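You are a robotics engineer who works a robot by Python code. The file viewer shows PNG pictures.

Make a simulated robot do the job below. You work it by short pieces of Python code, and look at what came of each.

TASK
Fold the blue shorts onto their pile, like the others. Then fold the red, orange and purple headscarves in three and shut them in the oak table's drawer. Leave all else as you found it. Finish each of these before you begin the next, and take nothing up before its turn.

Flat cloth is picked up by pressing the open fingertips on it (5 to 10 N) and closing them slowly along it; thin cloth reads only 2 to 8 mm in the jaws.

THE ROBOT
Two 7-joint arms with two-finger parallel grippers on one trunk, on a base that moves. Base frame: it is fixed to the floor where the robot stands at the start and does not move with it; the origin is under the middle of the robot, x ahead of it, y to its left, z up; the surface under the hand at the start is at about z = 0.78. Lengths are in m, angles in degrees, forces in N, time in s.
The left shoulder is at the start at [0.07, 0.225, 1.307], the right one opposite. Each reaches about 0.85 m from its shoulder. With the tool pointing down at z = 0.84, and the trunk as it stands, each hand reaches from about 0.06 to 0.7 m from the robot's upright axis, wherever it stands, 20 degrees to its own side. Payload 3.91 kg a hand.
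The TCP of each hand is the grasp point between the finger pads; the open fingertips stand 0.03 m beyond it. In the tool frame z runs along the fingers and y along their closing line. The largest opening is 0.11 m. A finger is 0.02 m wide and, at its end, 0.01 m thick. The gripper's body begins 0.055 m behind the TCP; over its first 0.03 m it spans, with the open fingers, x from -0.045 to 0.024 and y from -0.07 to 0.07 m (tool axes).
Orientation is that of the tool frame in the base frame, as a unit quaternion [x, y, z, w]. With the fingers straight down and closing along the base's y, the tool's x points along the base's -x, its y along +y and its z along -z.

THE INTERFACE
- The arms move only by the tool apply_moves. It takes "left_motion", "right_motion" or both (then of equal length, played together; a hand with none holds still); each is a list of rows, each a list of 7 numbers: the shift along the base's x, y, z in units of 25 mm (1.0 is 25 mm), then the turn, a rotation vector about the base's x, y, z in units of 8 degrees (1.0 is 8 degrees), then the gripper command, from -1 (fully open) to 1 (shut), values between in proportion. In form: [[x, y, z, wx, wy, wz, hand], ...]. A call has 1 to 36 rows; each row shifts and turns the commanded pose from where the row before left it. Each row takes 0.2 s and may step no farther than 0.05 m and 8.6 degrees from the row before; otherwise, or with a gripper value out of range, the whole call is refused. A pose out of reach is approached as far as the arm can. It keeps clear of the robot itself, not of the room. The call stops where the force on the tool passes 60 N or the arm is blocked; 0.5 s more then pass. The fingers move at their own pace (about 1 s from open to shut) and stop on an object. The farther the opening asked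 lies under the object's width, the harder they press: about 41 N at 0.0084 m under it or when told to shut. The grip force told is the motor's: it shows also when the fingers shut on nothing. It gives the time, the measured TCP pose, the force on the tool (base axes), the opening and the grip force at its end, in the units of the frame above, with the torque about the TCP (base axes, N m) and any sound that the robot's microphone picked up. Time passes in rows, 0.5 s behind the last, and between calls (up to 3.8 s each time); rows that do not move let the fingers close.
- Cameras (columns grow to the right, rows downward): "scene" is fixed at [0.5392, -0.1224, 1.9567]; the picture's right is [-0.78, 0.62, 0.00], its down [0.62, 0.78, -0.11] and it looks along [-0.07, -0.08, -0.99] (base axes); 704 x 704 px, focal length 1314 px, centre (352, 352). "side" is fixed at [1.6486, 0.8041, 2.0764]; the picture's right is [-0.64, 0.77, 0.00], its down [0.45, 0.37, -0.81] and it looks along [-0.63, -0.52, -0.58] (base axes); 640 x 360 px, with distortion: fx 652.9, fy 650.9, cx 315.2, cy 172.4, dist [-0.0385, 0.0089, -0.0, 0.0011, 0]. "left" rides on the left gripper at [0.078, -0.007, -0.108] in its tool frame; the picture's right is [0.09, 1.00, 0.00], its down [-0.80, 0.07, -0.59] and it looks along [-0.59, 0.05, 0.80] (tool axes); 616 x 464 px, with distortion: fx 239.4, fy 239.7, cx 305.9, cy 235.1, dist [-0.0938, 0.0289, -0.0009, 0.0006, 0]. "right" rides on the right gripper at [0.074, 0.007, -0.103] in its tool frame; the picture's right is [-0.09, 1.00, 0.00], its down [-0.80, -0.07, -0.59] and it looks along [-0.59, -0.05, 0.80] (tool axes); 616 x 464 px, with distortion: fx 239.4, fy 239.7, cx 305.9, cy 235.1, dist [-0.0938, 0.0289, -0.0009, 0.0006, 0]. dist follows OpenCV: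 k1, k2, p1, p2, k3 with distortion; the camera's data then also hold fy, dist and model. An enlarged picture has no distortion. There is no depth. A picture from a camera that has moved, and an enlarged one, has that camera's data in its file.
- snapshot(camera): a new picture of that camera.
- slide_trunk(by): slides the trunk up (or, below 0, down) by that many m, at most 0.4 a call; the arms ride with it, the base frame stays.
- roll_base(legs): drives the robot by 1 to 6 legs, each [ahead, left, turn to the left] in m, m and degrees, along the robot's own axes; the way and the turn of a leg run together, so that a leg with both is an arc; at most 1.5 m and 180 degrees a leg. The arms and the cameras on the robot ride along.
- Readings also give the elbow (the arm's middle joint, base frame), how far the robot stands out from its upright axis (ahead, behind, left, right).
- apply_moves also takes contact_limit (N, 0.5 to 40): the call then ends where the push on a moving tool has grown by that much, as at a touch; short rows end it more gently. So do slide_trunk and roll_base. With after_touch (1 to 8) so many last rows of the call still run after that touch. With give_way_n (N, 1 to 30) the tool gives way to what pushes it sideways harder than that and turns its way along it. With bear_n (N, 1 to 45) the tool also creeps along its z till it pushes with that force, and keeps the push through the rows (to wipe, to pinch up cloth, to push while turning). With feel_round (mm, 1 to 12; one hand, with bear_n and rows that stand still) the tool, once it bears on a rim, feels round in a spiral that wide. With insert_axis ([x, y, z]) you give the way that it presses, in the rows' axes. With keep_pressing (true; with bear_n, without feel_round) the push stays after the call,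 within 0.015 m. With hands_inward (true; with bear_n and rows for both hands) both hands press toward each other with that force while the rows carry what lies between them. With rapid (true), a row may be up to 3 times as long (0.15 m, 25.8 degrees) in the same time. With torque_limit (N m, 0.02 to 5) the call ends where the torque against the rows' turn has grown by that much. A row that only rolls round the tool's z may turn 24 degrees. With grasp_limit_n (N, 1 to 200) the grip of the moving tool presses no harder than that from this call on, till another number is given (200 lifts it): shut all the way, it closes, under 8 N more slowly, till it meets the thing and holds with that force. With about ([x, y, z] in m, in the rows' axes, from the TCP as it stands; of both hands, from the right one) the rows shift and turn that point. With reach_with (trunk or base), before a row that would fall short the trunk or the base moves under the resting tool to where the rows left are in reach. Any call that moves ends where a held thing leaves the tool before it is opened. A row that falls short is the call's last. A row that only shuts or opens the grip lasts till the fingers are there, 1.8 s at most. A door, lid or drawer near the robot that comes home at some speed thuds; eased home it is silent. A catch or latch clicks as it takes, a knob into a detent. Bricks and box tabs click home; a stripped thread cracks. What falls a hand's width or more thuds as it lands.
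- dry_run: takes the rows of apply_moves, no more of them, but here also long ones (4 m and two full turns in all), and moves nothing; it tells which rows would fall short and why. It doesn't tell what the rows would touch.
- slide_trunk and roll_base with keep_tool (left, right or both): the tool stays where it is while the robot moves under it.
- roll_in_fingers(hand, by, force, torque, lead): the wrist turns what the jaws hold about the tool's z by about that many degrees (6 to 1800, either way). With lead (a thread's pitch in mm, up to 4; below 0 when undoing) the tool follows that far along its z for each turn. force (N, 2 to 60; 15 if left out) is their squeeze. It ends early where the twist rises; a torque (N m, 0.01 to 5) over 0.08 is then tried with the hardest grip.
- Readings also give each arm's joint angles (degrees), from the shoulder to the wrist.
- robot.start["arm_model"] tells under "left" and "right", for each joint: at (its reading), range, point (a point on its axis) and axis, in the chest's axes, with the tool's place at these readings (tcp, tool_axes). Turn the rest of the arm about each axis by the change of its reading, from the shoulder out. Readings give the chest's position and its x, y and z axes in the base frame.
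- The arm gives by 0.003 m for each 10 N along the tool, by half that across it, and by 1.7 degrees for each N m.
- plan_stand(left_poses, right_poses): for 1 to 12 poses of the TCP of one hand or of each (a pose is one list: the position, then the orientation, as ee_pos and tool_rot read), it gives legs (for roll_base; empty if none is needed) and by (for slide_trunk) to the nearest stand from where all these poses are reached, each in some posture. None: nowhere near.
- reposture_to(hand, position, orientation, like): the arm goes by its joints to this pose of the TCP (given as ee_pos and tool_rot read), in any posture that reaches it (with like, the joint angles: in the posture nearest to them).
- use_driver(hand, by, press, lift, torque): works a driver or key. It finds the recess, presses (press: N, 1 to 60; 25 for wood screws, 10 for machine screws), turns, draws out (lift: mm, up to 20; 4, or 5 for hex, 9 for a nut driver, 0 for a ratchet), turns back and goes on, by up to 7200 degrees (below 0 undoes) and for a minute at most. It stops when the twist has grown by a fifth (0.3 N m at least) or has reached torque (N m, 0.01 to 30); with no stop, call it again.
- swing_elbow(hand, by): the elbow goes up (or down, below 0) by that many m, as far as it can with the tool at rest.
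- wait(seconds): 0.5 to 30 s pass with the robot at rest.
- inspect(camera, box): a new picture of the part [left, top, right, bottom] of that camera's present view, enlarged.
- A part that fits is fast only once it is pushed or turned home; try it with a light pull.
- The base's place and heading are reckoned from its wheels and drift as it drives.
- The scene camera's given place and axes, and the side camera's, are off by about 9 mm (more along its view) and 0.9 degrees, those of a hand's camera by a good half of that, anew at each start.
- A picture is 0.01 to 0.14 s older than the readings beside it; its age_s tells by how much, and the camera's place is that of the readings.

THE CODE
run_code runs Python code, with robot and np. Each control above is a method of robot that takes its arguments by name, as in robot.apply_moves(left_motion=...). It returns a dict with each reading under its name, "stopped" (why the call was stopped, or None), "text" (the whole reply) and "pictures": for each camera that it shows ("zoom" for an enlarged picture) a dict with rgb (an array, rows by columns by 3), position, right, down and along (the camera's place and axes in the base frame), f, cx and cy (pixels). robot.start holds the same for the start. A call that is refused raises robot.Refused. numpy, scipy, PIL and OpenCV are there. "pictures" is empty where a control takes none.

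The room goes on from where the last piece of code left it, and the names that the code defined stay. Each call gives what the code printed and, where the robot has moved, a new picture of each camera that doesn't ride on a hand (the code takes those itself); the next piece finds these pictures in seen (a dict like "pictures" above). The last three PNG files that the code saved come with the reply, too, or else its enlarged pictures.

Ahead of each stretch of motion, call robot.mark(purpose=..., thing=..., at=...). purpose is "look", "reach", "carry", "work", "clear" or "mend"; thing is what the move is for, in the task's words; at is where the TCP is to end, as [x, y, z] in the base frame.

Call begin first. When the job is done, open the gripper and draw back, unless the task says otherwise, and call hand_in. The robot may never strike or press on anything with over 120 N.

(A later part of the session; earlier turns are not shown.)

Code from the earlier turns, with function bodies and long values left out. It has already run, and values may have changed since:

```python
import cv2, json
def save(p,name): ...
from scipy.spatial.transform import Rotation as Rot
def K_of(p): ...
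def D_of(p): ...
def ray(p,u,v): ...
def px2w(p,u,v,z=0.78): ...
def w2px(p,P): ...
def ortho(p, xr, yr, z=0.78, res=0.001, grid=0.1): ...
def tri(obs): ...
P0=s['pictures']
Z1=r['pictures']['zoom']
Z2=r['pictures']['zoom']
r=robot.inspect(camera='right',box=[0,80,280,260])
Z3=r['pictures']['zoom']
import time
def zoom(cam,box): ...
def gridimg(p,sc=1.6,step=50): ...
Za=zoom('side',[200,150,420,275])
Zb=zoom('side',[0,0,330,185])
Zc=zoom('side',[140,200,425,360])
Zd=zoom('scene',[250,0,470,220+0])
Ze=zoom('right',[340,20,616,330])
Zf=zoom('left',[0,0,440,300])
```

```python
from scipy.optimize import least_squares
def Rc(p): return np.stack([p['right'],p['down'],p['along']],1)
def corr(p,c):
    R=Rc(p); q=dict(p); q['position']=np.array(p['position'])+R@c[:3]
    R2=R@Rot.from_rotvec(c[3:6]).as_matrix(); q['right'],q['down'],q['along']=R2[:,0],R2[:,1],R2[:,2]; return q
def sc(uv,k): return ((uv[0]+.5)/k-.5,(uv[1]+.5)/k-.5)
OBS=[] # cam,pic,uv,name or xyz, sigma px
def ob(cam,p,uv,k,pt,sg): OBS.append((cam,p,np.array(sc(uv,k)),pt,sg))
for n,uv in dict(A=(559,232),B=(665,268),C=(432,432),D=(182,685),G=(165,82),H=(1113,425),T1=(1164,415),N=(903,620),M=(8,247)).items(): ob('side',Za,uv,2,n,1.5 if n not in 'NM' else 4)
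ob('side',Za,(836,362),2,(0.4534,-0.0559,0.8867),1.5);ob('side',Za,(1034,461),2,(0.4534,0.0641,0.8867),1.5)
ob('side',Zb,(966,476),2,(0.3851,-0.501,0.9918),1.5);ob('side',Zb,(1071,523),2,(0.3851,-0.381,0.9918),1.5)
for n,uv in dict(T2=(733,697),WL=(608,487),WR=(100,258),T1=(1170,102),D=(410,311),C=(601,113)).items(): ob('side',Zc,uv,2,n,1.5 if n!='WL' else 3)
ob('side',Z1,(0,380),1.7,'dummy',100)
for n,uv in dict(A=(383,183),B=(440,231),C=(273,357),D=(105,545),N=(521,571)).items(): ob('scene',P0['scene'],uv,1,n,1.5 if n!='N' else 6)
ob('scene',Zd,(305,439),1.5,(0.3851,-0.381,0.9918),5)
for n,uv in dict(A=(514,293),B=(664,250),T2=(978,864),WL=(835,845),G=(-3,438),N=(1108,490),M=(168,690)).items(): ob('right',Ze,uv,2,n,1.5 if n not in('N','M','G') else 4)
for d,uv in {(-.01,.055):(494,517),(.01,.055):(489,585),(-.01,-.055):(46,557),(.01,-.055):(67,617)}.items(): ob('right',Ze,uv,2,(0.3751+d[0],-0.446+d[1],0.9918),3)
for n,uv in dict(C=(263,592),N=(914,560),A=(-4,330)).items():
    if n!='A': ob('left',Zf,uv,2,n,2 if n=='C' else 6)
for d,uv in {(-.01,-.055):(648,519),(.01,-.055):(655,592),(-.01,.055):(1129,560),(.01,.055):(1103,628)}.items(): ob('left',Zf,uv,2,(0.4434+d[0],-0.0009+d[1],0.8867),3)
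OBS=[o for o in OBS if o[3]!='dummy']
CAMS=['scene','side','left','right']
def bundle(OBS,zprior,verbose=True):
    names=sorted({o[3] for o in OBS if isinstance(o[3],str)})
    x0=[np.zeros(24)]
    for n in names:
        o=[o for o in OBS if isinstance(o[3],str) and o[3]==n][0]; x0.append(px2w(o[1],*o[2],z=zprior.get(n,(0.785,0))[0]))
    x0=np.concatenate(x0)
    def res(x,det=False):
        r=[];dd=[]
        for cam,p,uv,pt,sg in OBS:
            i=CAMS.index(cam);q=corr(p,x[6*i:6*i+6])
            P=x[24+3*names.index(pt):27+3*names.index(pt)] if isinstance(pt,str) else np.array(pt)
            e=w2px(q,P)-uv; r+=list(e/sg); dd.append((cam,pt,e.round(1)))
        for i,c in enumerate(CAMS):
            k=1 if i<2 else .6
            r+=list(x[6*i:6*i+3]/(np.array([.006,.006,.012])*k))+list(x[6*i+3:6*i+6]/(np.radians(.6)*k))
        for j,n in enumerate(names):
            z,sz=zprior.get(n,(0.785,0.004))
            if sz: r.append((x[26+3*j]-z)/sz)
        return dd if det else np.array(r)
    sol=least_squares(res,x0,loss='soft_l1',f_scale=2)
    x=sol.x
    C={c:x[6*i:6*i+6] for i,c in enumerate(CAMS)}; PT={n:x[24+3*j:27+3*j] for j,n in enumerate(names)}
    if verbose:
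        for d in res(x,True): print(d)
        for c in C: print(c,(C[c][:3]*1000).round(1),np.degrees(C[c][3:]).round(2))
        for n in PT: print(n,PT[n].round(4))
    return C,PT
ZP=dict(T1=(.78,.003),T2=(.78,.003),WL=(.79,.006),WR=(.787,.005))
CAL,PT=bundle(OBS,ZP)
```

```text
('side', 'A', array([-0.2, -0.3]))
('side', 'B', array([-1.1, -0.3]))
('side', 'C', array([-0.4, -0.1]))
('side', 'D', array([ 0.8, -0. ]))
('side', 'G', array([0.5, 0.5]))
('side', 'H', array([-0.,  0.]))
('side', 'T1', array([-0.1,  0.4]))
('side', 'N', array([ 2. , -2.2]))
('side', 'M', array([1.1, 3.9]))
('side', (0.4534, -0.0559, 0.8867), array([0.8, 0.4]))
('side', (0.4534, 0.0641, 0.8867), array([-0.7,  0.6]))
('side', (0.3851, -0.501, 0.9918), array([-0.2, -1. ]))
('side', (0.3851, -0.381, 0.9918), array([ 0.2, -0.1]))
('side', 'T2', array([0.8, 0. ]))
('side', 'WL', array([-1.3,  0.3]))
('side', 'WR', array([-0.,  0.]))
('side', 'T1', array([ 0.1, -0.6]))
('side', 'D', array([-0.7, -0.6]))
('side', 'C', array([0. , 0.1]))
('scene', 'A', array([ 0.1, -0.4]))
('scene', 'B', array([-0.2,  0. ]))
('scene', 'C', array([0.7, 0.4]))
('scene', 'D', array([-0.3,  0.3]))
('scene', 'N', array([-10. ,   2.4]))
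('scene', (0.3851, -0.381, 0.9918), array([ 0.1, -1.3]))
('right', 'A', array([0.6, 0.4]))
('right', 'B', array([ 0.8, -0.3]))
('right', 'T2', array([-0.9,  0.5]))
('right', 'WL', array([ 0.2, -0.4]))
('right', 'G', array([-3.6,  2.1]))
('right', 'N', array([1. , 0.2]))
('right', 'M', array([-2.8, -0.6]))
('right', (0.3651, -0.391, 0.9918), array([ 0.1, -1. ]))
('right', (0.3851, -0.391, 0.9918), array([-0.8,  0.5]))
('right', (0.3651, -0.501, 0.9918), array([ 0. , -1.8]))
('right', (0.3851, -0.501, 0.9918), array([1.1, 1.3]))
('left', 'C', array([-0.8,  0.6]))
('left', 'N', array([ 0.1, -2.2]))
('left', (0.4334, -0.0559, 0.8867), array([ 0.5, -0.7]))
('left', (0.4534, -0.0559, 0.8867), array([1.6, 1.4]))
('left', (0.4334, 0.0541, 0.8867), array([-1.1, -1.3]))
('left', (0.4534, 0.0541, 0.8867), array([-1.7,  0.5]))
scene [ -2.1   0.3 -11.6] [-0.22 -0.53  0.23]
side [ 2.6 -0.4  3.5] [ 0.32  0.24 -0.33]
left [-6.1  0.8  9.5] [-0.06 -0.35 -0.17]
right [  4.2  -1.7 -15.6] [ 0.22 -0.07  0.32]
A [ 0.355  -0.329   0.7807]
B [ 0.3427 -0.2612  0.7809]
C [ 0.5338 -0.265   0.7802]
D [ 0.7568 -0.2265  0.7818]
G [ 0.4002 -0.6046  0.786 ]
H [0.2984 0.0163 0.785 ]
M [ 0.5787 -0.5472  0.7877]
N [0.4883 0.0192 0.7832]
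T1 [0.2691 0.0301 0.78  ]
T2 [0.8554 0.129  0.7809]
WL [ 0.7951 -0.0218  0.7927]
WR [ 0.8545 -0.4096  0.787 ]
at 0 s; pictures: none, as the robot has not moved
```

```python
T1=PT['T1'].copy(); TH=np.arctan2(*(PT['T2']-PT['T1'])[[1,0]]); print(np.degrees(TH))
RT=Rot.from_euler('z',TH).as_matrix(); OT=np.array([T1[0],T1[1],0.])
def t2w(p): return np.asarray(p,float)@RT.T+OT
def w2t(p): return (np.asarray(p,float)-OT)@RT
def cp(cam,p): return corr(p,CAL[cam])
def snap(cam): return cp(cam,robot.snapshot(camera=cam)['pictures'][cam])
def zm(cam,box): return cp(cam,zoom(cam,box))
def p2t(p,u,v,z=0.782): return w2t(px2w(p,u,v,z))
def orthoT(p,ur=(-0.1,0.7),vr=(-1.2,0.1),z=0.782,res=0.001,grid=0.1,al=0.25):
    xs=np.arange(ur[1],ur[0],-res);ys=np.arange(vr[1],vr[0],-res)
    X,Y=np.meshgrid(xs,ys,indexing='ij')
    uv=w2px(p,t2w(np.stack([X,Y,np.full_like(X,z)],-1))).astype(np.float32)
    im=cv2.remap(p['rgb'],uv[...,0],uv[...,1],cv2.INTER_CUBIC).copy()
    if grid:
        ov=im.copy(); tx=[]
        for gx in np.arange(np.ceil(ur[0]/grid-1e-6)*grid,ur[1],grid):
            r=int(round((ur[1]-gx)/res)); cv2.line(ov,(0,r),(im.shape[1],r),(255,255,255),1); tx.append(('%.2f'%gx,(2,r-2)))
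        for gy in np.arange(np.ceil(vr[0]/grid-1e-6)*grid,vr[1],grid):
            c=int(round((vr[1]-gy)/res)); cv2.line(ov,(c,0),(c,im.shape[0]),(255,255,255),1); tx.append(('%.2f'%gy,(c+2,12)))
        im=cv2.addWeighted(im,1-al,ov,al,0)
        for t,o in tx: cv2.putText(im,t,o,0,0.4,(255,255,0),1)
    return im
for n in PT: print(n,w2t(PT[n]).round(3))
print('robot',w2t([0,0,0]).round(3))
S0=zm('side',[0,110,420,360])
save(orthoT(S0),'a.png')
Z1c=cp('side',Z1)
save(orthoT(Z1c,(0.25,0.65),(-1.15,-0.65),z=0.805,res=0.0006,grid=0.05),'b.png')
Z3c=cp('right',Z3)
save(orthoT(Z3c,(-0.25,0.3),(-1.3,-0.5),z=0.78,res=0.001,grid=0.05),'c.png')
print('right leg foot',p2t(Z3c,*sc((697,265),1.7),z=0))
print('left leg foot',p2t(cp('right',Ze),*sc((597,125),2),z=0),p2t(cp('right',Ze),*sc((597,157),2),z=0))
print('bed foot',p2t(Z3c,*sc((395,0),1.7),z=0),p2t(Z3c,*sc((545,250),1.7),z=0),p2t(cp('side',Zb),*sc((1000,612),2),z=0),p2t(cp('side',Zb),*sc((1255,420),2),z=0))
for z in (0.76,0.73,0.70,0.67):
    print(z,'handle',p2t(Z3c,*sc((380,335),1.7),z=z).round(3),p2t(Z3c,*sc((548,283),1.7),z=z).round(3),'front end',p2t(Z3c,*sc((941,234),1.7),z=z).round(3))
```

```text
9.575003334505723
A [ 0.025 -0.368  0.781]
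B [ 0.024 -0.299  0.781]
C [ 0.212 -0.335  0.78 ]
D [ 0.438 -0.334  0.782]
G [ 0.024 -0.648  0.786]
H [ 0.027 -0.018  0.785]
M [ 0.209 -0.621  0.788]
N [ 0.214 -0.047  0.783]
T1 [0.   0.   0.78]
T2 [ 0.595 -0.     0.781]
WL [ 0.51  -0.139  0.793]
WR [ 0.504 -0.531  0.787]
robot [-0.27   0.015  0.   ]
right leg foot [ 3.69835476e-02 -1.07045365e+00  2.22044605e-16]
left leg foot [ 0.02030715 -0.04483031  0.        ] [ 0.05665995 -0.04453798  0.        ]
bed foot [-0.28876348 -1.23721672  0.        ] [-0.02898061 -1.24792179  0.        ] [-1.00919101 -1.25983426  0.        ] [-1.69978374 -1.21332102  0.        ]
0.76 handle [-0.035 -0.818  0.76 ] [-0.035 -0.73   0.76 ] front end [-0.009 -0.558  0.76 ]
0.73 handle [-0.034 -0.846  0.73 ] [-0.033 -0.752  0.73 ] front end [-0.005 -0.565  0.73 ]
0.7 handle [-0.032 -0.874  0.7  ] [-0.032 -0.773  0.7  ] front end [-0.002 -0.573  0.7  ]
0.67 handle [-0.031 -0.903  0.67 ] [-0.03  -0.794  0.67 ] front end [ 0.002 -0.581  0.67 ]
at 0 s; pictures: a.png, b.png, c.png
```

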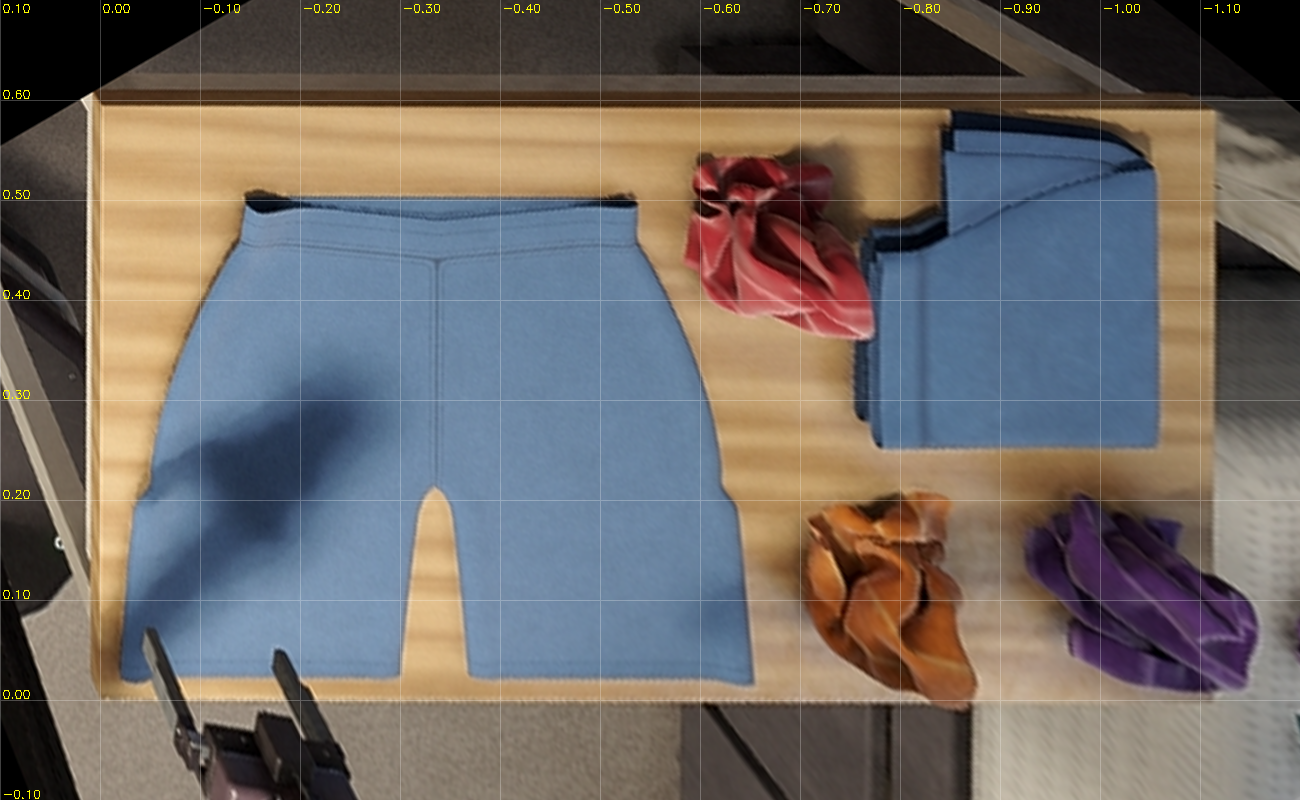

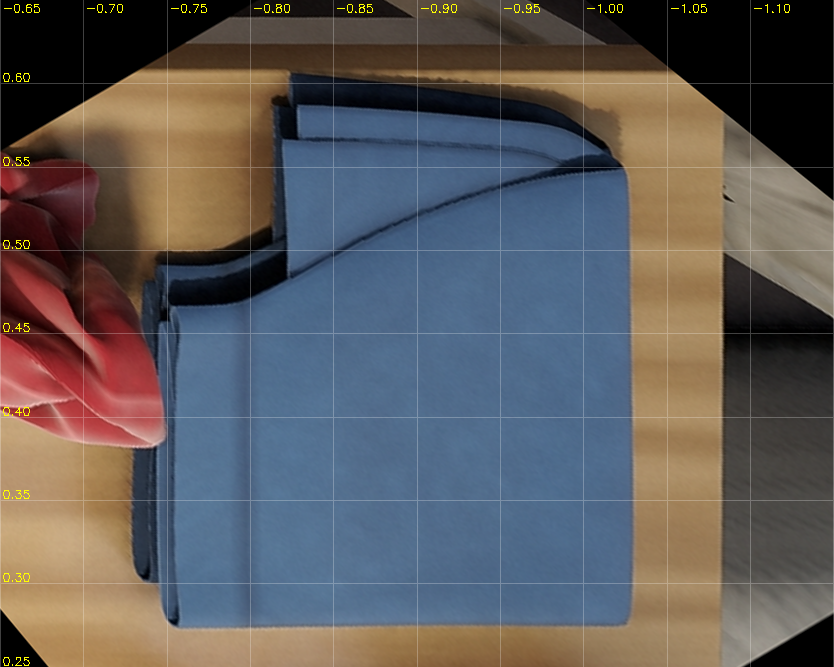

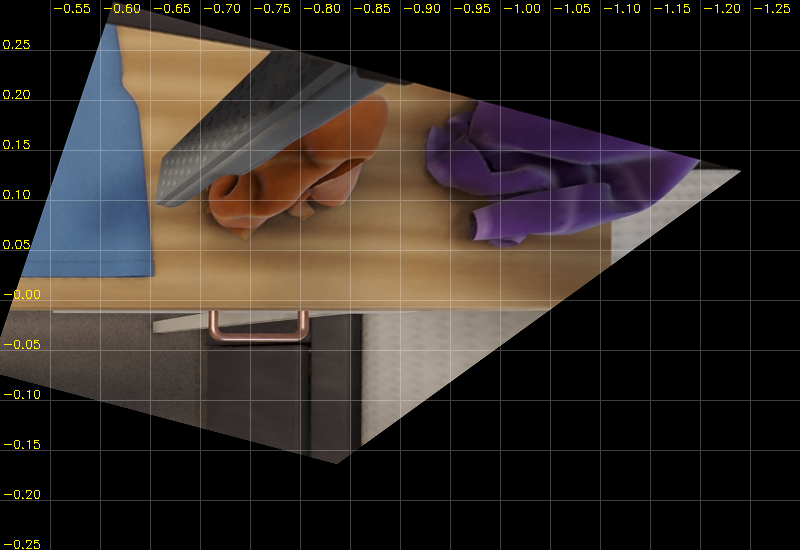

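```python
ST=dict(robot.start)
def upd(r):
    for k,v in r.items():
        if k not in('pictures',): ST[k]=v
    return r
R0=np.diag([-1.,1,-1])
def tool(yaw=0,tu=0,tv=0):
    # yaw about z; then fingers lean toward +u by tu, toward +v by tv (degrees); table axes
    return Rot.from_rotvec(np.radians([tv,-tu,0])).as_matrix()@Rot.from_euler('z',yaw,degrees=True).as_matrix()@R0
def curw(h): return np.array(ST[h+'_ee_pos']),Rot.from_quat(ST[h+'_tool_rot']).as_matrix()
def cur(h):
    p,R=curw(h); return w2t(p),RT.T@R
def base_t():
    x,y,h=ST['robot x, y, heading']; p=w2t([x,y,0]); return np.array([p[0],p[1],h-np.degrees(TH)])
def gcmd(w): return float(np.clip(1-2*w/0.11,-1,1))
def tip(p,R): return np.array(p,float)-0.03*R[:,2]   # TCP for fingertips at p
def rows_from(poses,p0,R0_):
    out=[];p=np.array(p0);R=R0_
    for q,Q,w in poses:
        out.append(list(RT@(np.array(q)-p)/0.025)+list(RT@Rot.from_matrix(Q@R.T).as_rotvec()/np.radians(8))+[gcmd(w)]);p=np.array(q);R=Q
    return [[float(x) for x in r] for r in out]
def virt(p,R,stand,dz=0):
    # the pose, as it would be from 'stand' with the trunk dz higher, moved to the present stand
    b=base_t();A=Rot.from_euler('z',b[2]-stand[2],degrees=True).as_matrix()
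    q=A@(np.array(p)-[stand[0],stand[1],0])+[b[0],b[1],-dz]; return q,A@R
def dry(L=None,Rr=None,stand=None,dz=0):
    kw={}
    for h,ps in(('left',L),('right',Rr)):
        if ps is None: continue
        if stand is not None: ps=[virt(p,R,stand,dz)+(w,) for p,R,w in ps]
        kw[h+'_motion']=rows_from(ps,*cur(h))
    return robot.dry_run(**kw)
print(base_t(),cur('left')[0],cur('right')[0])
RL=tool(0,20,0);RR=tool(0,0,0)
r=dry([(tip([0.48,-0.16,0.78],RL),RL,.05)],[(tip([0.05,-0.04,0.78],RR),RR,.05)],stand=(-0.29,0,-30),dz=-0.1)
print(r.keys());print(r['text'])
sc0=cp('scene',P0['scene'])
for z in (0.2,0.25,0.3):
    print(z,[px2w(sc0,*uv,z=z).round(3)[:2] for uv in [(537,270),(568,192),(657,121),(703,116),(697,154)]])
print(tri([(sc0,697,154),(cp('side',Zc),*sc((1131,254),2))]))
print(tri([(sc0,573,275),(cp('right',Ze),*sc((654,20),2))]),tri([(sc0,606,195),(cp('right',Ze),*sc((654,20),2))]))
Zg=zm('side',[330,0,560,360]);save(cv2.resize(Zg['rgb'],None,fx=2,fy=2,interpolation=cv2.INTER_CUBIC),'a.png')
```

```text
[-0.27007506  0.01796616 -9.77500333] [ 0.16671293 -0.05956869  0.9167    ] [ 0.02532714 -0.48710694  1.0218    ]
dict_keys(['stopped', 'text', 'right hand would fall short', 'pictures'])
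right hand would fall short: row 1 (row 1: joint 1, 2 at its end (1 is at the shoulder); short by 0.292 m and 14.0 degrees; the last pose is in reach with the trunk moved by -0.25 m; with reach_with the robot looks for a place from which the rows are in reach)
0.2 [array([ 0.176, -0.205]), array([ 0.075, -0.262]), array([-0.084, -0.262]), array([-0.138, -0.228]), array([-0.097, -0.192])]
0.25 [array([ 0.186, -0.202]), array([ 0.088, -0.258]), array([-0.066, -0.258]), array([-0.119, -0.225]), array([-0.079, -0.19 ])]
0.3 [array([ 0.197, -0.2  ]), array([ 0.101, -0.254]), array([-0.049, -0.254]), array([-0.099, -0.222]), array([-0.061, -0.188])]
(array([-0.076524  , -0.18892675,  0.25898542]), [array([0.9, 0.1]), array([-0.6,  0.1])])
(array([ 0.22545975, -0.1648994 ,  0.50742629]), [array([-11.7,   4.7]), array([  6.2, -13.5])]) (array([ 0.21160776, -0.21490582,  0.66419778]), [array([-42.6,  13.5]), array([ 31.5, -58.4])])
at 0 s; pictures: scene, side, a.png
```

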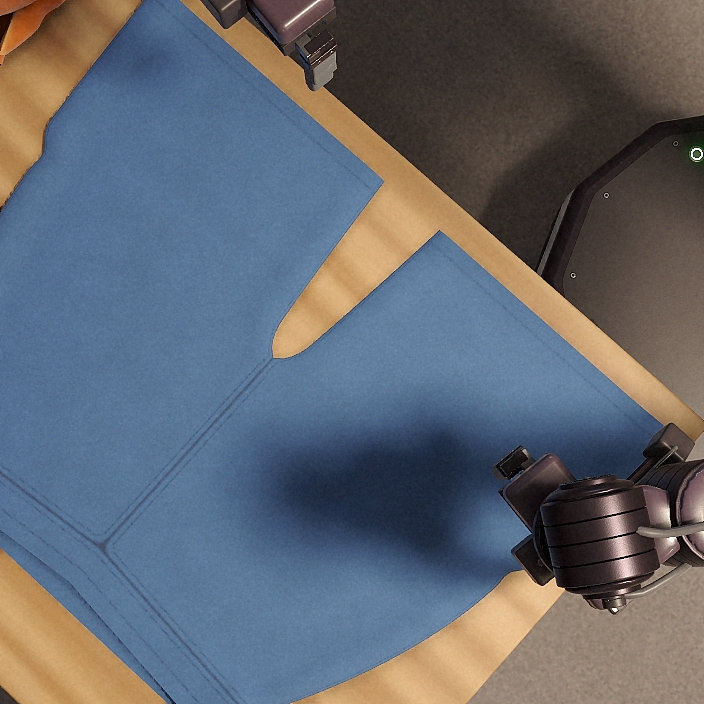

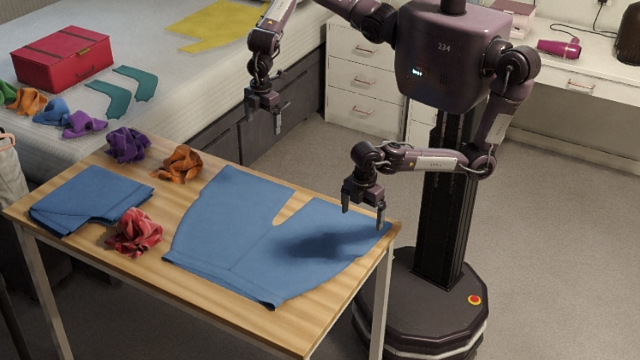

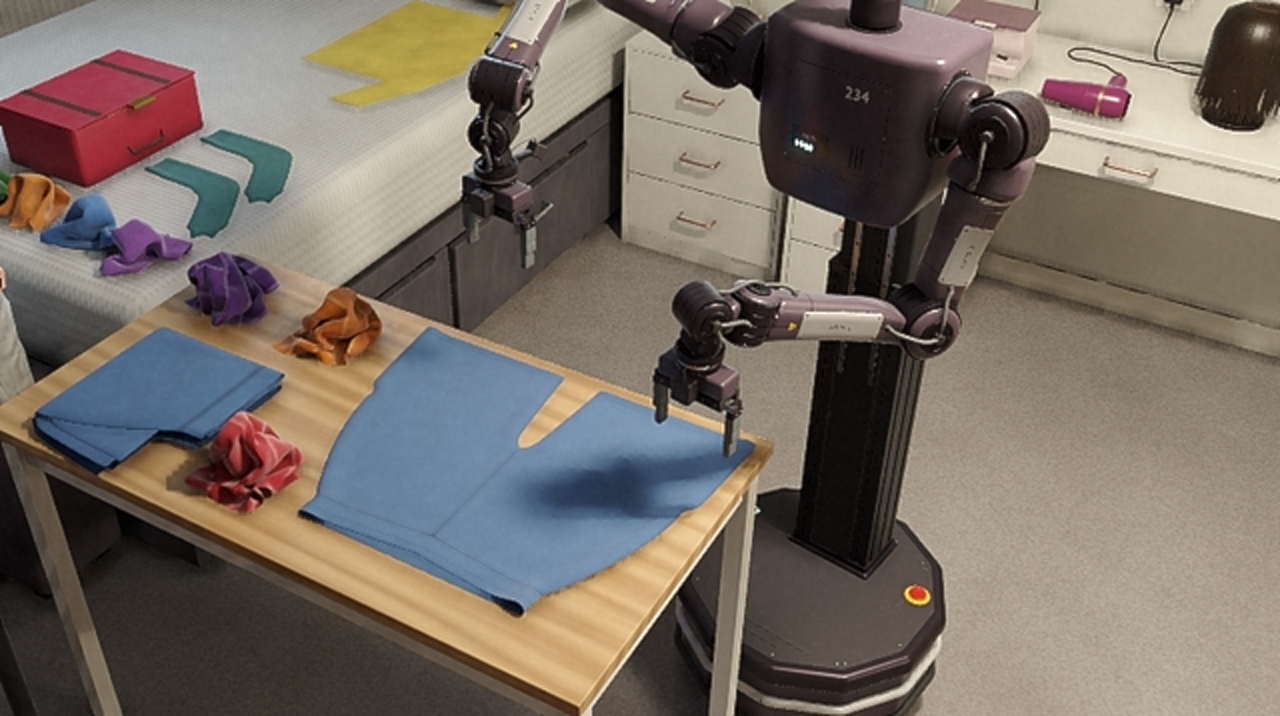

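```python
AM=robot.start['arm_model']
def rv(a,t):
    K=np.array([[0,-a[2],a[1]],[a[2],0,-a[0]],[-a[1],a[0],0]]);return np.eye(3)+np.sin(t)*K+(1-np.cos(t))*K@K
MOD={}
for h in AM:
    m=AM[h];ax=np.array(m['axis']);ax/=np.linalg.norm(ax,axis=1)[:,None]
    MOD[h]=dict(at=np.radians(m['at']),lo=np.radians(np.array(m['range'])[:,0]),hi=np.radians(np.array(m['range'])[:,1]),pt=np.array(m['point']),ax=ax,tcp=np.array(m['tcp']),R=Rot.from_matrix(np.array(m['tool_axes']).T).as_matrix())
def fk(h,q):
    m=MOD[h];R=np.eye(3);t=np.zeros(3);P=[];A=[]
    for i in range(7):
        P.append(R@m['pt'][i]+t);A.append(R@m['ax'][i])
        Ri=rv(m['ax'][i],q[i]-m['at'][i]);t=t+R@(m['pt'][i]-Ri@m['pt'][i]);R=R@Ri
    return R@m['tcp']+t,R@m['R'],np.array(P),np.array(A)
def ik(h,p,R,q0,it=60,mid=0.0):
    m=MOD[h];q=np.array(q0,float)
    for k in range(it):
        x,Q,P,A=fk(h,q);e=np.r_[p-x,0.3*Rot.from_matrix(R@Q.T).as_rotvec()]
        if np.linalg.norm(e)<3e-4 and (mid==0 or k>25): break
        J=np.vstack([np.cross(A,x-P).T,0.3*A.T]);W=np.ones(7)
        for _ in range(2):
            Jw=J*W;Ji=Jw.T@np.linalg.inv(Jw@Jw.T+4e-4*np.eye(6));dq=Ji@e
            if mid and k<25:
                s_=(2*q-m['lo']-m['hi'])/(m['hi']-m['lo']);g=-s_**5*mid*W;dq=dq+g-Ji@(Jw@g)
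            hit=((q+dq<m['lo'])&(dq<0))|((q+dq>m['hi'])&(dq>0))
            hit&=(np.minimum(q-m['lo'],m['hi']-q)<1e-3)
            if not hit.any(): break
            W[hit]=0
        n=np.abs(dq).max();q=np.clip(q+dq*min(1,0.35/max(n,1e-9)),m['lo'],m['hi'])
    x,Q,P,A=fk(h,q)
    return q,np.linalg.norm(np.r_[p-x,0.3*Rot.from_matrix(R@Q.T).as_rotvec()])
def tochest(p,R,stand,zc):
    A=Rot.from_euler('z',-stand[2],degrees=True).as_matrix()
    return A@(np.array(p)-[stand[0],stand[1],zc])-[0.004,-0.004,0],A@R
def margin(h,q): m=MOD[h];return np.degrees(np.minimum(q-m['lo'],m['hi']-q))
SEEDS=[np.radians(x) for x in ([20,20,-20,70,0,-80,0],[40,50,-40,50,20,-60,0],[10,90,0,90,-60,0,90],[50,10,0,30,0,-80,-60],[30,60,-30,80,-40,-60,60],[30,30,20,60,-40,60,100],[30,30,-40,60,40,60,-100])]
def solve(h,p,R,stand,zc,seeds=None):
    pc,Rc_=tochest(p,R,stand,zc);out=[]
    for s0 in (seeds or SEEDS):
        q,e=ik(h,pc,Rc_,s0,mid=0.3)
        if e<2e-3: out.append(q)
    return sorted(out,key=lambda q:-margin(h,q).min())
def skel(h,q):
    x,Q,P,A=fk(h,q)
    return [(P[1],P[3],.05),(P[3],P[4],.045),(P[4],P[5],.045),(P[5],x-0.1*Q[:,2],.045),(x-.08*Q[:,2]-.05*Q[:,1]-.01*Q[:,0],x-.08*Q[:,2]+.05*Q[:,1]-.01*Q[:,0],.04),(x-.108*Q[:,2]+.078*Q[:,0],x-.12*Q[:,2],.02),(x-.06*Q[:,2],x+.02*Q[:,2],.02)]
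def segd(a,b,c,d):
    t=np.linspace(0,1,9)[:,None];X=a+(b-a)*t;Y=c+(d-c)*t;return np.linalg.norm(X[:,None]-Y[None],axis=2).min()
def clear(ql,qr): return min(segd(a,b,c,d)-r1-r2 for a,b,r1 in skel('left',ql) for c,d,r2 in skel('right',qr))
def pair(L,Rr,stand,zc,show=True):
    sl=solve('left',*L,stand,zc);sr=solve('right',*Rr,stand,zc)
    if not sl or not sr:
        if show: print(stand,zc,'no ik',len(sl),len(sr))
        return None
    best=max(((min(clear(a,b),.08)*300+min(margin('left',a).min(),margin('right',b).min()),a,b) for a in sl for b in sr),key=lambda t:t[0])
    _,a,b=best
    if show: print(stand,zc,'clr %.3f'%clear(a,b),'L',np.degrees(a).round(),'R',np.degrees(b).round())
    return a,b
for h in MOD:
    print(h,fk(h,np.zeros(7))[2].round(3),fk(h,np.zeros(7))[3].round(2),fk(h,np.zeros(7))[0].round(3),fk(h,np.zeros(7))[1].round(2))
def TP(p,**k): R=tool(**k);return tip(p,R),R
for st in [(-0.29,0,-30),(-0.29,0,-45),(-0.28,-0.1,-30)]:
    pair(TP([0.48,-0.16,0.78],tu=25),TP([0.05,-0.04,0.78]),st,1.2)
for st in [(-0.17,-0.36,20),(-0.2,-0.36,30),(-0.15,-0.36,30)]:
    pair(TP([0.05,-0.04,0.78]),TP([0.48,-0.16,0.78],tu=15),st,1.2)
```

```text
left [[ 0.066  0.158  0.   ]
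 [ 0.066  0.228 -0.   ]
 [ 0.066  0.228 -0.09 ]
 [ 0.087  0.227 -0.3  ]
 [ 0.068  0.227 -0.585]
 [ 0.068  0.226 -0.66 ]
 [ 0.068  0.226 -0.715]] [[ 0. -1.  0.]
 [ 1. -0.  0.]
 [-0.  0.  1.]
 [-0. -1.  0.]
 [ 1.  0.  0.]
 [ 0. -1.  0.]
 [-0.  0.  1.]] [ 0.069  0.226 -0.85 ] [[-1. -0.  0.]
 [-0.  1. -0.]
 [-0. -0. -1.]]
right [[ 0.066 -0.152  0.001]
 [ 0.066 -0.222  0.001]
 [ 0.066 -0.222 -0.089]
 [ 0.087 -0.223 -0.299]
 [ 0.068 -0.223 -0.584]
 [ 0.068 -0.224 -0.659]
 [ 0.068 -0.224 -0.714]] [[ 0. -1.  0.]
 [-1. -0. -0.]
 [ 0. -0. -1.]
 [ 0. -1.  0.]
 [-1. -0. -0.]
 [ 0. -1.  0.]
 [ 0. -0. -1.]] [ 0.069 -0.224 -0.849] [[-1. -0.  0.]
 [-0.  1. -0.]
 [-0. -0. -1.]]
(-0.29, 0, -30) 1.2 clr 0.053 L [ 59.  11. -37.  30. -35. -58.  83.] R [   9.  -10.  -58.   94.    9. -107.   20.]
(-0.29, 0, -45) 1.2 clr 0.060 L [ 41.  32. -21.  55. -49. -64.  96.] R [  11.  -19.  -68.   83.   14. -105.   10.]
(-0.28, -0.1, -30) 1.2 clr 0.029 L [ 46.  26. -29.  55. -50. -61.  92.] R [  11.  -19.  -70.   83.   16. -105.   26.]
(-0.17, -0.36, 20) 1.2 clr 0.257 L [ 70.  63. -97. 126. -75. -22. 131.] R [ 59.  -7. -35.  29. -45. -68.  92.]
(-0.2, -0.36, 30) 1.2 clr 0.257 L [  82.   43. -107.  114.  -72.  -14.  130.] R [ 57.   7. -31.  36. -55. -67. 101.]
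(-0.15, -0.36, 30) 1.2 clr 0.257 L [  79.   51. -106.  123.  -73.  -19.  130.] R [ 42.   4. -20.  56. -53. -82.  97.]
at 0 s; pictures: none, as the robot has not moved
```

```python
VC=-0.334
def arc(u,L,th,k=0.93,zb=0.78):
    t=np.radians(th);return [u,VC+L*np.cos(t),zb+k*L*np.sin(t)]
def track(h,poses,stand,zc,q0):
    qs=[];q=q0
    for p,R in poses:
        q,e=ik(h,*tochest(p,R,stand,zc),q,mid=0.3)
        if e>2e-3: return None
        qs.append(q)
    return qs
def score(Ls,Rs,stand,zc,ql0=SEEDS[0],qr0=SEEDS[0]):
    a=track('left',Ls,stand,zc,ql0)
    if a is None: return None
    b=track('right',Rs,stand,zc,qr0)
    if b is None: return None
    return min(margin('left',q).min() for q in a),min(margin('right',q).min() for q in b),min(clear(x,y) for x,y in zip(a,b)),a,b
t0=time.time()
def FL(th,tu=15,te=35): return TP(arc(0.475,0.16,th),tu=tu,tv=te*th/180)
def FR(th,tu=0,te=45): return TP(arc(0.05,0.28,th),tu=tu,tv=te*min(1,th/110))
res=[]
for v in (0.0,0.05,0.1):
  for hd in (-30,-40,-50):
    for zc in (1.2,1.25,1.3):
        st=(-0.28,v,hd);sc_=score([FL(t) for t in (0,30,60,80)],[FR(t) for t in (0,30,60,80)],st,zc)
        if sc_: print(st,zc,np.round(sc_[:3],3))
print('end')
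for u,v in ((-0.2,-0.3),(-0.2,-0.38),(-0.25,-0.38),(-0.25,-0.3)):
  for hd in (-20,-30,-40):
    for zc in (1.2,1.25,1.3):
        st=(u,v,hd);sc_=score([FL(t) for t in (80,110,150,175)],[FR(t) for t in (80,110,150,175)],st,zc)
        if sc_: print(st,zc,np.round(sc_[:3],3))
print(time.time()-t0)
```

```text
end
1.5401122570037842
at 0 s; pictures: none, as the robot has not moved
```

```python
def show(h,poses,st,zc,q0=None):
    q=SEEDS[0] if q0 is None else q0
    for p,R in poses:
        q,e=ik(h,*tochest(p,R,st,zc),q,mid=0.3);print('  ',h,np.round(p,3),'e %.4f'%e,np.degrees(q).round())
    return q
for st,zc in [((-0.28,0.05,-45),1.25)]:
    show('left',[FL(t) for t in (0,30,60,80)],st,zc);show('right',[FR(t) for t in (0,30,60,80)],st,zc)
for st,zc in [((-0.2,-0.38,-30),1.25)]:
    show('left',[FL(t) for t in (80,110,150,175)],st,zc);show('right',[FR(t) for t in (80,110,150,175)],st,zc)
```

```text
left [ 0.467 -0.174  0.809] e 0.0000 [ 49.   9.   1.  31.  11. -68.  28.]
   left [ 0.467 -0.198  0.883] e 0.0000 [ 56.   9.  -9.  31.  13. -80.  31.]
   left [ 0.467 -0.26   0.937] e 0.0342 [ 79.   2. -19.   2.  -0. -75.  47.]
   left [ 0.467 -0.314  0.954] e 0.0591 [ 79.  -1. -23.   2.  -0. -80.  50.]
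   right [ 0.05  -0.054  0.81 ] e 0.0000 [  8. -12. -59.  84.   4. -99.  11.]
   right [ 0.05  -0.098  0.94 ] e 0.0137 [   4.  -21.  -42.  100.   -0. -115.   -1.]
   right [ 0.05  -0.206  1.033] e 0.0982 [  10.  -23.  -27.  103.   14. -115.  -24.]
   right [ 0.05  -0.302  1.062] e 0.1528 [  26.  -23.   -1.   87.    3. -115.  -30.]
   left [ 0.467 -0.314  0.954] e 0.0000 [  22.   23.   -5.   93.    8. -109.   19.]
   left [ 0.467 -0.4    0.947] e 0.0000 [  34.   20.  -21.   82.    5. -111.   33.]
   left [ 0.468 -0.487  0.88 ] e 0.0000 [  46.    9.  -37.   52.    5. -103.   43.]
   left [ 0.468 -0.51   0.817] e 0.0003 [ 58.  -5. -42.  14.  -1. -86.  54.]
   right [ 0.05  -0.302  1.062] e 0.0209 [ -15.  -23.  -65.  121.    9. -115.   24.]
   right [ 0.05  -0.451  1.046] e 0.0652 [ -32.  -23.  -43.  136.   15. -115.  -10.]
   right [ 0.05  -0.598  0.931] e 0.0864 [ -22.  -23.  -11.  123.   26. -115.  -49.]
   right [ 0.05  -0.634  0.824] e 0.0799 [  -8.  -23.   14.  103.    9. -115.  -51.]
at 0 s; pictures: none, as the robot has not moved
```

```python
QOUT=np.radians(ST['right_joint angles'])
for st,zc in [((-0.28,0.05,-45),1.25),((-0.28,0.05,-25),1.25)]:
    print(st)
    show('right',[FR(t) for t in (0,30,60,80)],st,zc,QOUT)
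    show('right',[FR(t,tu=t/2,te=20) for t in (0,30,60,80)],st,zc)
for st,zc in [((-0.2,-0.38,-30),1.25),((-0.25,-0.38,-10),1.25)]:
    print(st)
    show('right',[FR(t) for t in (80,110,150,175)],st,zc,QOUT)
    show('right',[FR(t,tu=(180-t)/2,te=30) for t in (80,110,150,175)],st,zc)
    show('left',[FL(t,tu=25) for t in (80,110,150,175)],st,zc)
```

```text
(-0.28, 0.05, -45)
   right [ 0.05  -0.054  0.81 ] e 0.2744 [-66. 147.  41. 127. -24.  -0. 124.]
   right [ 0.05  -0.098  0.94 ] e 0.1665 [-66. 147.  62. 129. -41.  12. 143.]
   right [ 0.05  -0.206  1.033] e 0.0791 [-66. 147.  68. 113. -48.  32. 135.]
   right [ 0.05  -0.302  1.062] e 0.0541 [-66. 147.  65.  97. -53.  47. 122.]
   right [ 0.05  -0.054  0.81 ] e 0.0000 [  8. -12. -59.  84.   4. -99.  11.]
   right [ 0.042 -0.094  0.939] e 0.0000 [   6.   -7.  -55.  111.   15. -105.   -3.]
   right [ 0.035 -0.199  1.031] e 0.0000 [   9.   -8.  -39.  124.   38. -110.  -38.]
   right [ 0.031 -0.292  1.059] e 0.0002 [  13.  -15.  -19.  121.   50. -115.  -67.]
(-0.28, 0.05, -25)
   right [ 0.05  -0.054  0.81 ] e 0.1834 [-66. 147.  43. 130. -36.  -4. 151.]
   right [ 0.05  -0.098  0.94 ] e 0.0673 [-66. 147.  56. 125. -45.  10. 155.]
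   right [ 0.05  -0.206  1.033] e 0.0000 [-54. 140.  49. 116. -43.  34. 145.]
   right [ 0.05  -0.302  1.062] e 0.0000 [-47. 133.  38. 105. -44.  51. 129.]
   right [ 0.05  -0.054  0.81 ] e 0.0000 [   2.   -0.  -47.   99.    8. -101.   14.]
   right [ 0.042 -0.094  0.939] e 0.0000 [  -0.    6.  -44.  126.   16. -106.    5.]
   right [ 0.035 -0.199  1.031] e 0.0000 [  -1.    4.  -25.  140.   38. -111.  -32.]
   right [ 0.031 -0.292  1.059] e 0.0221 [   3.  -23.    9.  139.   21. -115.  -56.]
(-0.2, -0.38, -30)
   right [ 0.05  -0.302  1.062] e 0.1453 [-66. 147.  73. 139. -26.  13. 172.]
   right [ 0.05  -0.451  1.046] e 0.0071 [-66. 147.  62. 132. -22.  21. 166.]
   right [ 0.05  -0.598  0.931] e 0.0000 [-66. 143.  32. 119. -11.  31. 140.]
   right [ 0.05  -0.634  0.824] e 0.0647 [-66. 147.  16. 115.   2.  29. 135.]
   right [ 0.028 -0.295  1.054] e 0.0000 [ 44.  -3. -98. 133. -20. -95. 104.]
   right [ 0.034 -0.444  1.045] e 0.0304 [-43. -23. -35. 144. -57. -90.  34.]
   right [ 0.043 -0.591  0.935] e 0.0029 [ -23.  -23.  -12.  133.   19. -115.  -44.]
   right [ 0.049 -0.628  0.829] e 0.0003 [ -11.  -13.   -8.  110.   36. -115.  -58.]
   left [ 0.462 -0.314  0.953] e 0.0000 [  16.   28.   -9.  101.   13. -101.   22.]
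   left [ 0.463 -0.399  0.945] e 0.0000 [  30.   26.  -28.   89.    8. -106.   37.]
   left [ 0.463 -0.487  0.878] e 0.0000 [  43.   14.  -46.   61.    7. -100.   49.]
   left [ 0.463 -0.51   0.815] e 0.0000 [ 49.   3. -51.  35.   6. -90.  55.]
(-0.25, -0.38, -10)
   right [ 0.05  -0.302  1.062] e 0.1701 [-66. 147.  88. 126. -50.  10. 172.]
   right [ 0.05  -0.451  1.046] e 0.0000 [-52. 131.  43. 138. -17.  17. 169.]
   right [ 0.05  -0.598  0.931] e 0.0000 [-53. 120.  15. 124. -15.  28. 136.]
   right [ 0.05  -0.634  0.824] e 0.0308 [-66. 145.  -5. 111.  26.  28. 144.]
   right [ 0.028 -0.295  1.054] e 0.0000 [  48.    9.  -92.  135.  -12. -100.  106.]
   right [ 0.034 -0.444  1.045] e 0.0513 [-27. -23. -14. 144. -84. -81.  73.]
   right [ 0.043 -0.591  0.935] e 0.0000 [  3.  73. -21. 137. -59.  -8. 121.]
   right [ 0.049 -0.628  0.829] e 0.0000 [ 24.  67. -53. 113. -60.  -2. 110.]
   left [ 0.462 -0.314  0.953] e 0.0000 [ 44.   8. -31.  66.  12. -90.  20.]
   left [ 0.463 -0.399  0.945] e 0.0000 [ 55.  -3. -43.  47.  10. -89.  31.]
   left [ 0.463 -0.487  0.878] e 0.0503 [ 67. -23. -51.   2.   0. -73.  50.]
   left [ 0.463 -0.51   0.815] e 0.0973 [ 62. -23. -59.   2.   0. -72.  55.]
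at 0 s; pictures: none, as the robot has not moved
```

```python
def FN(th,tu=0,te=45,L=0.28,k=0.85): return TP(arc(0.05,L,th,k),tu=tu,tv=te*min(1,th/90))
def FF(th,tu=10,te=40): return TP(arc(0.475,0.16,th),tu=tu,tv=te*min(1,th/130))
print('start')
for u,v in ((-0.17,-0.4),(-0.17,-0.48),(-0.2,-0.45),(-0.15,-0.55)):
  for hd in (30,45,60):
    for zc in (1.25,1.3):
        st=(u,v,hd);sc_=score([FN(t) for t in (0,30,60)],[FF(t) for t in (0,25,50)],st,zc)
        if sc_: print(st,zc,np.round(sc_[:3],3))
print('end')
for u,v in ((-0.22,-0.86),(-0.2,-0.8),(-0.25,-0.8),(-0.25,-0.88),(-0.28,-0.85)):
  for hd in (30,45,60):
    for zc in (1.25,1.3):
        st=(u,v,hd);sc_=score([FN(t) for t in (120,150,175)],[FF(t,tu=15) for t in (130,150,175)],st,zc)
        if sc_: print(st,zc,np.round(sc_[:3],3))
print('pile')
for st in [(-0.15,-0.78,0),(-0.15,-0.78,-15),(-0.15,-0.78,15),(-0.22,-0.86,0),(-0.22,-0.86,15),(-0.26,-0.92,15)]:
  for tl,tr in ((30,15),(40,25)):
    print(tl,tr,end=' ');pair(TP([0.305,-1.02,0.82],yaw=180,tu=tl),TP([0.535,-1.02,0.82],yaw=0,tu=tr,tv=25),st,1.22) or pair(TP([0.305,-1.02,0.82],yaw=0,tu=tl),TP([0.535,-1.02,0.82],yaw=0,tu=tr,tv=25),st,1.22)
```

```text
start
end
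(-0.22, -0.86, 60) 1.3 [ 4.5200e-01  2.0821e+01 -1.0000e-03]
(-0.25, -0.88, 60) 1.3 [ 4.1510e+00  2.5045e+01 -6.0000e-03]
(-0.28, -0.85, 60) 1.3 [ 1.655 28.197 -0.029]
pile
30 15 (-0.15, -0.78, 0) 1.22 clr 0.076 L [  36.  -20.  -73.   65.   -1.  -86. -105.] R [ 71.  29. -75.  34. -64.  11.  92.]
40 25 (-0.15, -0.78, 0) 1.22 clr 0.091 L [ 41. -17. -85.  67.   1. -85. -95.] R [ 56.  37. -54.  54. -57.  -5.  89.]
30 15 (-0.15, -0.78, -15) 1.22 clr 0.015 L [ 36.  -7. -58.  76. -43. -92. -65.] R [ 68.  -8.  28.   7.  -1. -66. -19.]
40 25 (-0.15, -0.78, -15) 1.22 clr 0.073 L [ 42.  -3. -73.  78. -34. -92. -61.] R [ 74.   6. -89.  21. -49.  20.  94.]
30 15 (-0.15, -0.78, 15) 1.22 no ik 0 6
(-0.15, -0.78, 15) 1.22 no ik 0 6
40 25 (-0.15, -0.78, 15) 1.22 no ik 0 6
(-0.15, -0.78, 15) 1.22 no ik 0 6
30 15 (-0.22, -0.86, 0) 1.22 no ik 5 0
(-0.22, -0.86, 0) 1.22 no ik 6 0
40 25 (-0.22, -0.86, 0) 1.22 clr 0.084 L [  40.   -4.  -77.   76.    3.  -80. -106.] R [ 73.  12. -79.  16. -50.  13.  92.]
30 15 (-0.22, -0.86, 15) 1.22 no ik 0 6
(-0.22, -0.86, 15) 1.22 no ik 0 6
40 25 (-0.22, -0.86, 15) 1.22 clr 0.100 L [  42.  -21.  -82.   61.   -6.  -72. -103.] R [ 51.  43. -43.  52. -56.  -9.  90.]
30 15 (-0.26, -0.92, 15) 1.22 clr 0.065 L [  44.  -19.  -64.   56.  -27.  -71. -101.] R [  78.   18. -122.   14.  -35.   45.  131.]
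40 25 (-0.26, -0.92, 15) 1.22 clr 0.100 L [  45.  -13.  -77.   64.  -14.  -69. -101.] R [ 61.  29. -47.  31. -54. -10.  84.]
at 0 s; pictures: none, as the robot has not moved
```

```python
for st,zc in [((-0.17,-0.45,45),1.3),((-0.15,-0.5,60),1.3),((-0.2,-0.38,30),1.28)]:
    print(st)
    show('left',[FN(t) for t in (0,30,60)],st,zc);show('right',[FF(t) for t in (0,25,50)],st,zc)
for st,zc in [((-0.25,-0.88,60),1.3),((-0.25,-0.85,45),1.3)]:
    print(st)
    show('left',[FN(t) for t in (120,150,175)],st,zc);show('right',[FF(t,tu=15) for t in (130,150,175)],st,zc)
```

```text
(-0.17, -0.45, 45)
   left [ 0.05  -0.054  0.81 ] e 0.0000 [ -0.  -1. -12.  93. -13. -93. -20.]
   left [ 0.05  -0.099  0.928] e 0.0000 [   5.   14.  -37.  115.   -2. -108.   -6.]
   left [ 0.05  -0.209  1.012] e 0.0624 [  27.   26.  -75.  126.   12. -115.   14.]
   right [ 0.47  -0.174  0.81 ] e 0.0000 [ 39.   1.  -4.  40.  13. -72.  35.]
   right [ 0.47  -0.193  0.872] e 0.0000 [ 29.   1.   3.  65.   7. -82.  34.]
   right [ 0.47  -0.239  0.922] e 0.0000 [ 22.  -3.  16.  84.   0. -88.  29.]
(-0.15, -0.5, 60)
   left [ 0.05  -0.054  0.81 ] e 0.0000 [ 14.  -5. -18.  76. -21. -91. -20.]
   left [ 0.05  -0.099  0.928] e 0.0000 [  13.    6.  -40.  103.   -6. -105.  -15.]
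   left [ 0.05  -0.209  1.012] e 0.0320 [  23.   13.  -66.  119.   -7. -115.   10.]
   right [ 0.47  -0.174  0.81 ] e 0.0000 [ 29.   7.   6.  54.  22. -77.  30.]
   right [ 0.47  -0.193  0.872] e 0.0000 [ 22.   5.  13.  75.  21. -85.  25.]
   right [ 0.47  -0.239  0.922] e 0.0000 [ 16.   0.  24.  92.  20. -90.  16.]
(-0.2, -0.38, 30)
   left [ 0.05  -0.054  0.81 ] e 0.0000 [-12.   2. -11. 108.  -2. -96. -16.]
   left [ 0.05  -0.099  0.928] e 0.0012 [  -1.   19.  -36.  125.    0. -115.    8.]
   left [ 0.05  -0.209  1.012] e 0.1056 [  20.   32.  -70.  131.   10. -115.   28.]
   right [ 0.47  -0.174  0.81 ] e 0.0002 [ 52.  -5. -13.  22.  -1. -67.  43.]
   right [ 0.47  -0.193  0.872] e 0.0000 [ 40.  -1.  -4.  53. -17. -79.  51.]
   right [ 0.47  -0.239  0.922] e 0.0000 [ 34.  -3.  13.  69. -36. -87.  55.]
(-0.25, -0.88, 60)
   left [ 0.05  -0.495  1.007] e 0.0000 [  45.    2.  -75.   91.   -3. -111.    9.]
   left [ 0.05  -0.598  0.92 ] e 0.0000 [  40.   -6.  -89.   83.   -5. -110.   26.]
   left [ 0.05  -0.634  0.822] e 0.0000 [ 35. -12. -97.  66.  -8. -99.  38.]
   right [ 0.468 -0.456  0.916] e 0.0000 [ 44.   2.  44.  49.  -8. -56.  25.]
   right [ 0.468 -0.492  0.876] e 0.0000 [ 38.   6.  43.  48. -20. -52.  35.]
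   right [ 0.468 -0.512  0.815] e 0.0000 [ 37.  11.  41.  36. -23. -41.  36.]
(-0.25, -0.85, 45)
   left [ 0.05  -0.495  1.007] e 0.0221 [  40.   18.  -71.  105.   -0. -115.   14.]
   left [ 0.05  -0.598  0.92 ] e 0.0153 [  37.    6.  -86.   93.   -0. -115.   30.]
   left [ 0.05  -0.634  0.822] e 0.0000 [  32.   -2.  -91.   75.   -6. -108.   43.]
   right [ 0.468 -0.456  0.916] e 0.0000 [ 54.  -2.  31.  28.  -7. -47.  27.]
   right [ 0.468 -0.492  0.876] e 0.0000 [ 48.   2.  27.  30. -18. -44.  36.]
   right [ 0.468 -0.512  0.815] e 0.0030 [ 56.   5.  54.   7.  -0. -33.  -1.]
at 0 s; pictures: none, as the robot has not moved
```

```python
def carry(p,R,s1,s2,dz=0):
    A=Rot.from_euler('z',s2[2]-s1[2],degrees=True).as_matrix()
    return A@(np.array(p)-[s1[0],s1[1],0])+[s2[0],s2[1],dz],A@R
def stand_for(s1,p_from,p_to,dh):
    A=Rot.from_euler('z',dh,degrees=True).as_matrix()[:2,:2]
    xy=np.array(p_to[:2])-A@(np.array(p_from[:2])-s1[:2]);return (xy[0],xy[1],s1[2]+dh)
for s1,zc in [((-0.28,0.03,-45),1.24),((-0.28,0.03,-50),1.25),((-0.28,0.0,-45),1.25)]:
    La=[TP([0.472,-0.17,0.78],yaw=-5,tu=15),TP([0.472,-0.195,0.86],yaw=-8,tu=20),TP([0.468,-0.245,0.90],yaw=-12,tu=25)]
    Ra=[TP([0.05,-0.05,0.78],yaw=-5),TP([0.05,-0.075,0.89],yaw=-8,tu=10),TP([0.05,-0.13,0.955],yaw=-12,tu=22)]
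    print(s1,zc);ql=show('left',La,s1,zc);qr=show('right',Ra,s1,zc);print('clr',clear(ql,qr))
    s2=stand_for(s1,La[-1][0],[0.457,-0.425],28);print('s2',np.round(s2,3))
    Lb=[carry(*La[-1],s1,s2),TP([0.472,-0.475,0.85],yaw=8,tu=22,tv=20),TP([0.472,-0.50,0.795],yaw=5,tu=20,tv=30)]
    Rb=[carry(*Ra[-1],s1,s2),TP([0.05,-0.595,0.88],yaw=8,tu=15,tv=20),TP([0.05,-0.62,0.795],yaw=5,tu=5,tv=35)]
    ql=show('left',Lb,s2,zc,ql);qr=show('right',Rb,s2,zc,qr);print('clr',clear(ql,qr))
print(robot.plan_stand(left_poses=[[0.9,-0.6,0.85,0,1,0,0]],right_poses=[[0.7,-0.9,0.85,0,1,0,0]]))
```

```text
(-0.28, 0.03, -45) 1.24
   left [ 0.464 -0.17   0.809] e 0.0000 [ 42.  10.   3.  43.  12. -74.  20.]
   left [ 0.462 -0.195  0.888] e 0.0000 [ 42.  11.  -5.  56.  16. -83.  19.]
   left [ 0.455 -0.245  0.927] e 0.0000 [ 48.  10. -14.  53.  17. -83.  21.]
   right [ 0.05 -0.05  0.81] e 0.0000 [   8.  -14.  -62.   84.    6. -100.   17.]
   right [ 0.045 -0.075  0.92 ] e 0.0000 [  12.   -9.  -64.  105.   12. -109.   17.]
   right [ 0.039 -0.13   0.983] e 0.0000 [  14.   -2.  -59.  119.   17. -108.   13.]
clr 0.04092277413101888
s2 [ -0.321  -0.527 -17.   ]
   left [ 0.457 -0.425  0.927] e 0.0000 [ 48.  10. -14.  53.  17. -83.  21.]
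   left [ 0.461 -0.485  0.876] e 0.0000 [ 58.   4. -30.  28.   7. -74.  34.]
   left [ 0.462 -0.515  0.819] e 0.0379 [ 66.  -7. -43.   2.  -0. -66.  46.]
   right [ 0.035 -0.519  0.983] e 0.0000 [  14.   -2.  -60.  119.   18. -108.   12.]
   right [ 0.042 -0.605  0.907] e 0.0000 [ -7.  -6. -38. 119.  36. -99. -24.]
   right [ 0.048 -0.637  0.819] e 0.0001 [  -4.  -23.  -13.   99.   58. -104.  -66.]
clr 0.1624472291347643
(-0.28, 0.03, -50) 1.25
   left [ 0.464 -0.17   0.809] e 0.0000 [ 36.  13.   8.  49.  13. -75.  18.]
   left [ 0.462 -0.195  0.888] e 0.0000 [ 36.  15.   1.  61.  17. -83.  16.]
   left [ 0.455 -0.245  0.927] e 0.0000 [ 42.  14.  -9.  60.  20. -84.  17.]
   right [ 0.05 -0.05  0.81] e 0.0000 [  8. -17. -64.  79.   3. -98.  17.]
   right [ 0.045 -0.075  0.92 ] e 0.0000 [  11.  -12.  -66.  101.   10. -106.   15.]
   right [ 0.039 -0.13   0.983] e 0.0000 [  13.   -5.  -62.  115.   16. -105.   10.]
clr 0.03770894657388681
s2 [ -0.321  -0.527 -22.   ]
   left [ 0.457 -0.425  0.927] e 0.0000 [ 42.  14.  -9.  59.  21. -84.  16.]
   left [ 0.461 -0.485  0.876] e 0.0000 [ 51.   9. -25.  38.  19. -76.  23.]
   left [ 0.462 -0.515  0.819] e 0.0250 [ 65.  -2. -42.   2.  -0. -65.  46.]
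   right [ 0.035 -0.519  0.983] e 0.0000 [  13.   -5.  -62.  115.   18. -105.    9.]
   right [ 0.042 -0.605  0.907] e 0.0000 [ -7. -10. -39. 115.  33. -97. -26.]
   right [ 0.048 -0.637  0.819] e 0.0001 [   1.  -23.  -18.   90.   71. -105.  -78.]
clr 0.15832301584029734
(-0.28, 0.0, -45) 1.25
   left [ 0.464 -0.17   0.809] e 0.0000 [ 37.  11.   5.  49.  11. -74.  18.]
   left [ 0.462 -0.195  0.888] e 0.0000 [ 37.  13.  -2.  61.  15. -83.  17.]
   left [ 0.455 -0.245  0.927] e 0.0000 [ 42.  12. -11.  60.  16. -84.  19.]
   right [ 0.05 -0.05  0.81] e 0.0000 [  8. -16. -65.  80.   4. -98.  22.]
   right [ 0.045 -0.075  0.92 ] e 0.0000 [  12.  -10.  -67.  102.   10. -107.   22.]
   right [ 0.039 -0.13   0.983] e 0.0000 [  14.   -3.  -64.  118.   14. -106.   20.]
clr 0.029588116260024895
s2 [ -0.307  -0.554 -17.   ]
   left [ 0.457 -0.425  0.927] e 0.0000 [ 42.  12. -11.  60.  17. -84.  19.]
   left [ 0.461 -0.485  0.876] e 0.0000 [ 50.   8. -27.  40.  14. -77.  26.]
   left [ 0.462 -0.515  0.819] e 0.0219 [ 65.  -5. -43.   2.  -0. -64.  45.]
   right [ 0.035 -0.519  0.983] e 0.0000 [  14.   -3.  -64.  118.   15. -106.   19.]
   right [ 0.042 -0.605  0.907] e 0.0000 [-10.  -6. -41. 119.  30. -95. -17.]
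   right [ 0.048 -0.637  0.819] e 0.0001 [  -6.  -23.  -18.   97.   71. -102.  -76.]
clr 0.15386656425919376
{'stopped': None, 'text': 'legs: [[0.375, -0.6, 0.0]]\nby: -0.2', 'legs': [[0.375, -0.6, 0.0]], 'by': -0.2, 'pictures': {}}
at 0 s; pictures: scene, side
```

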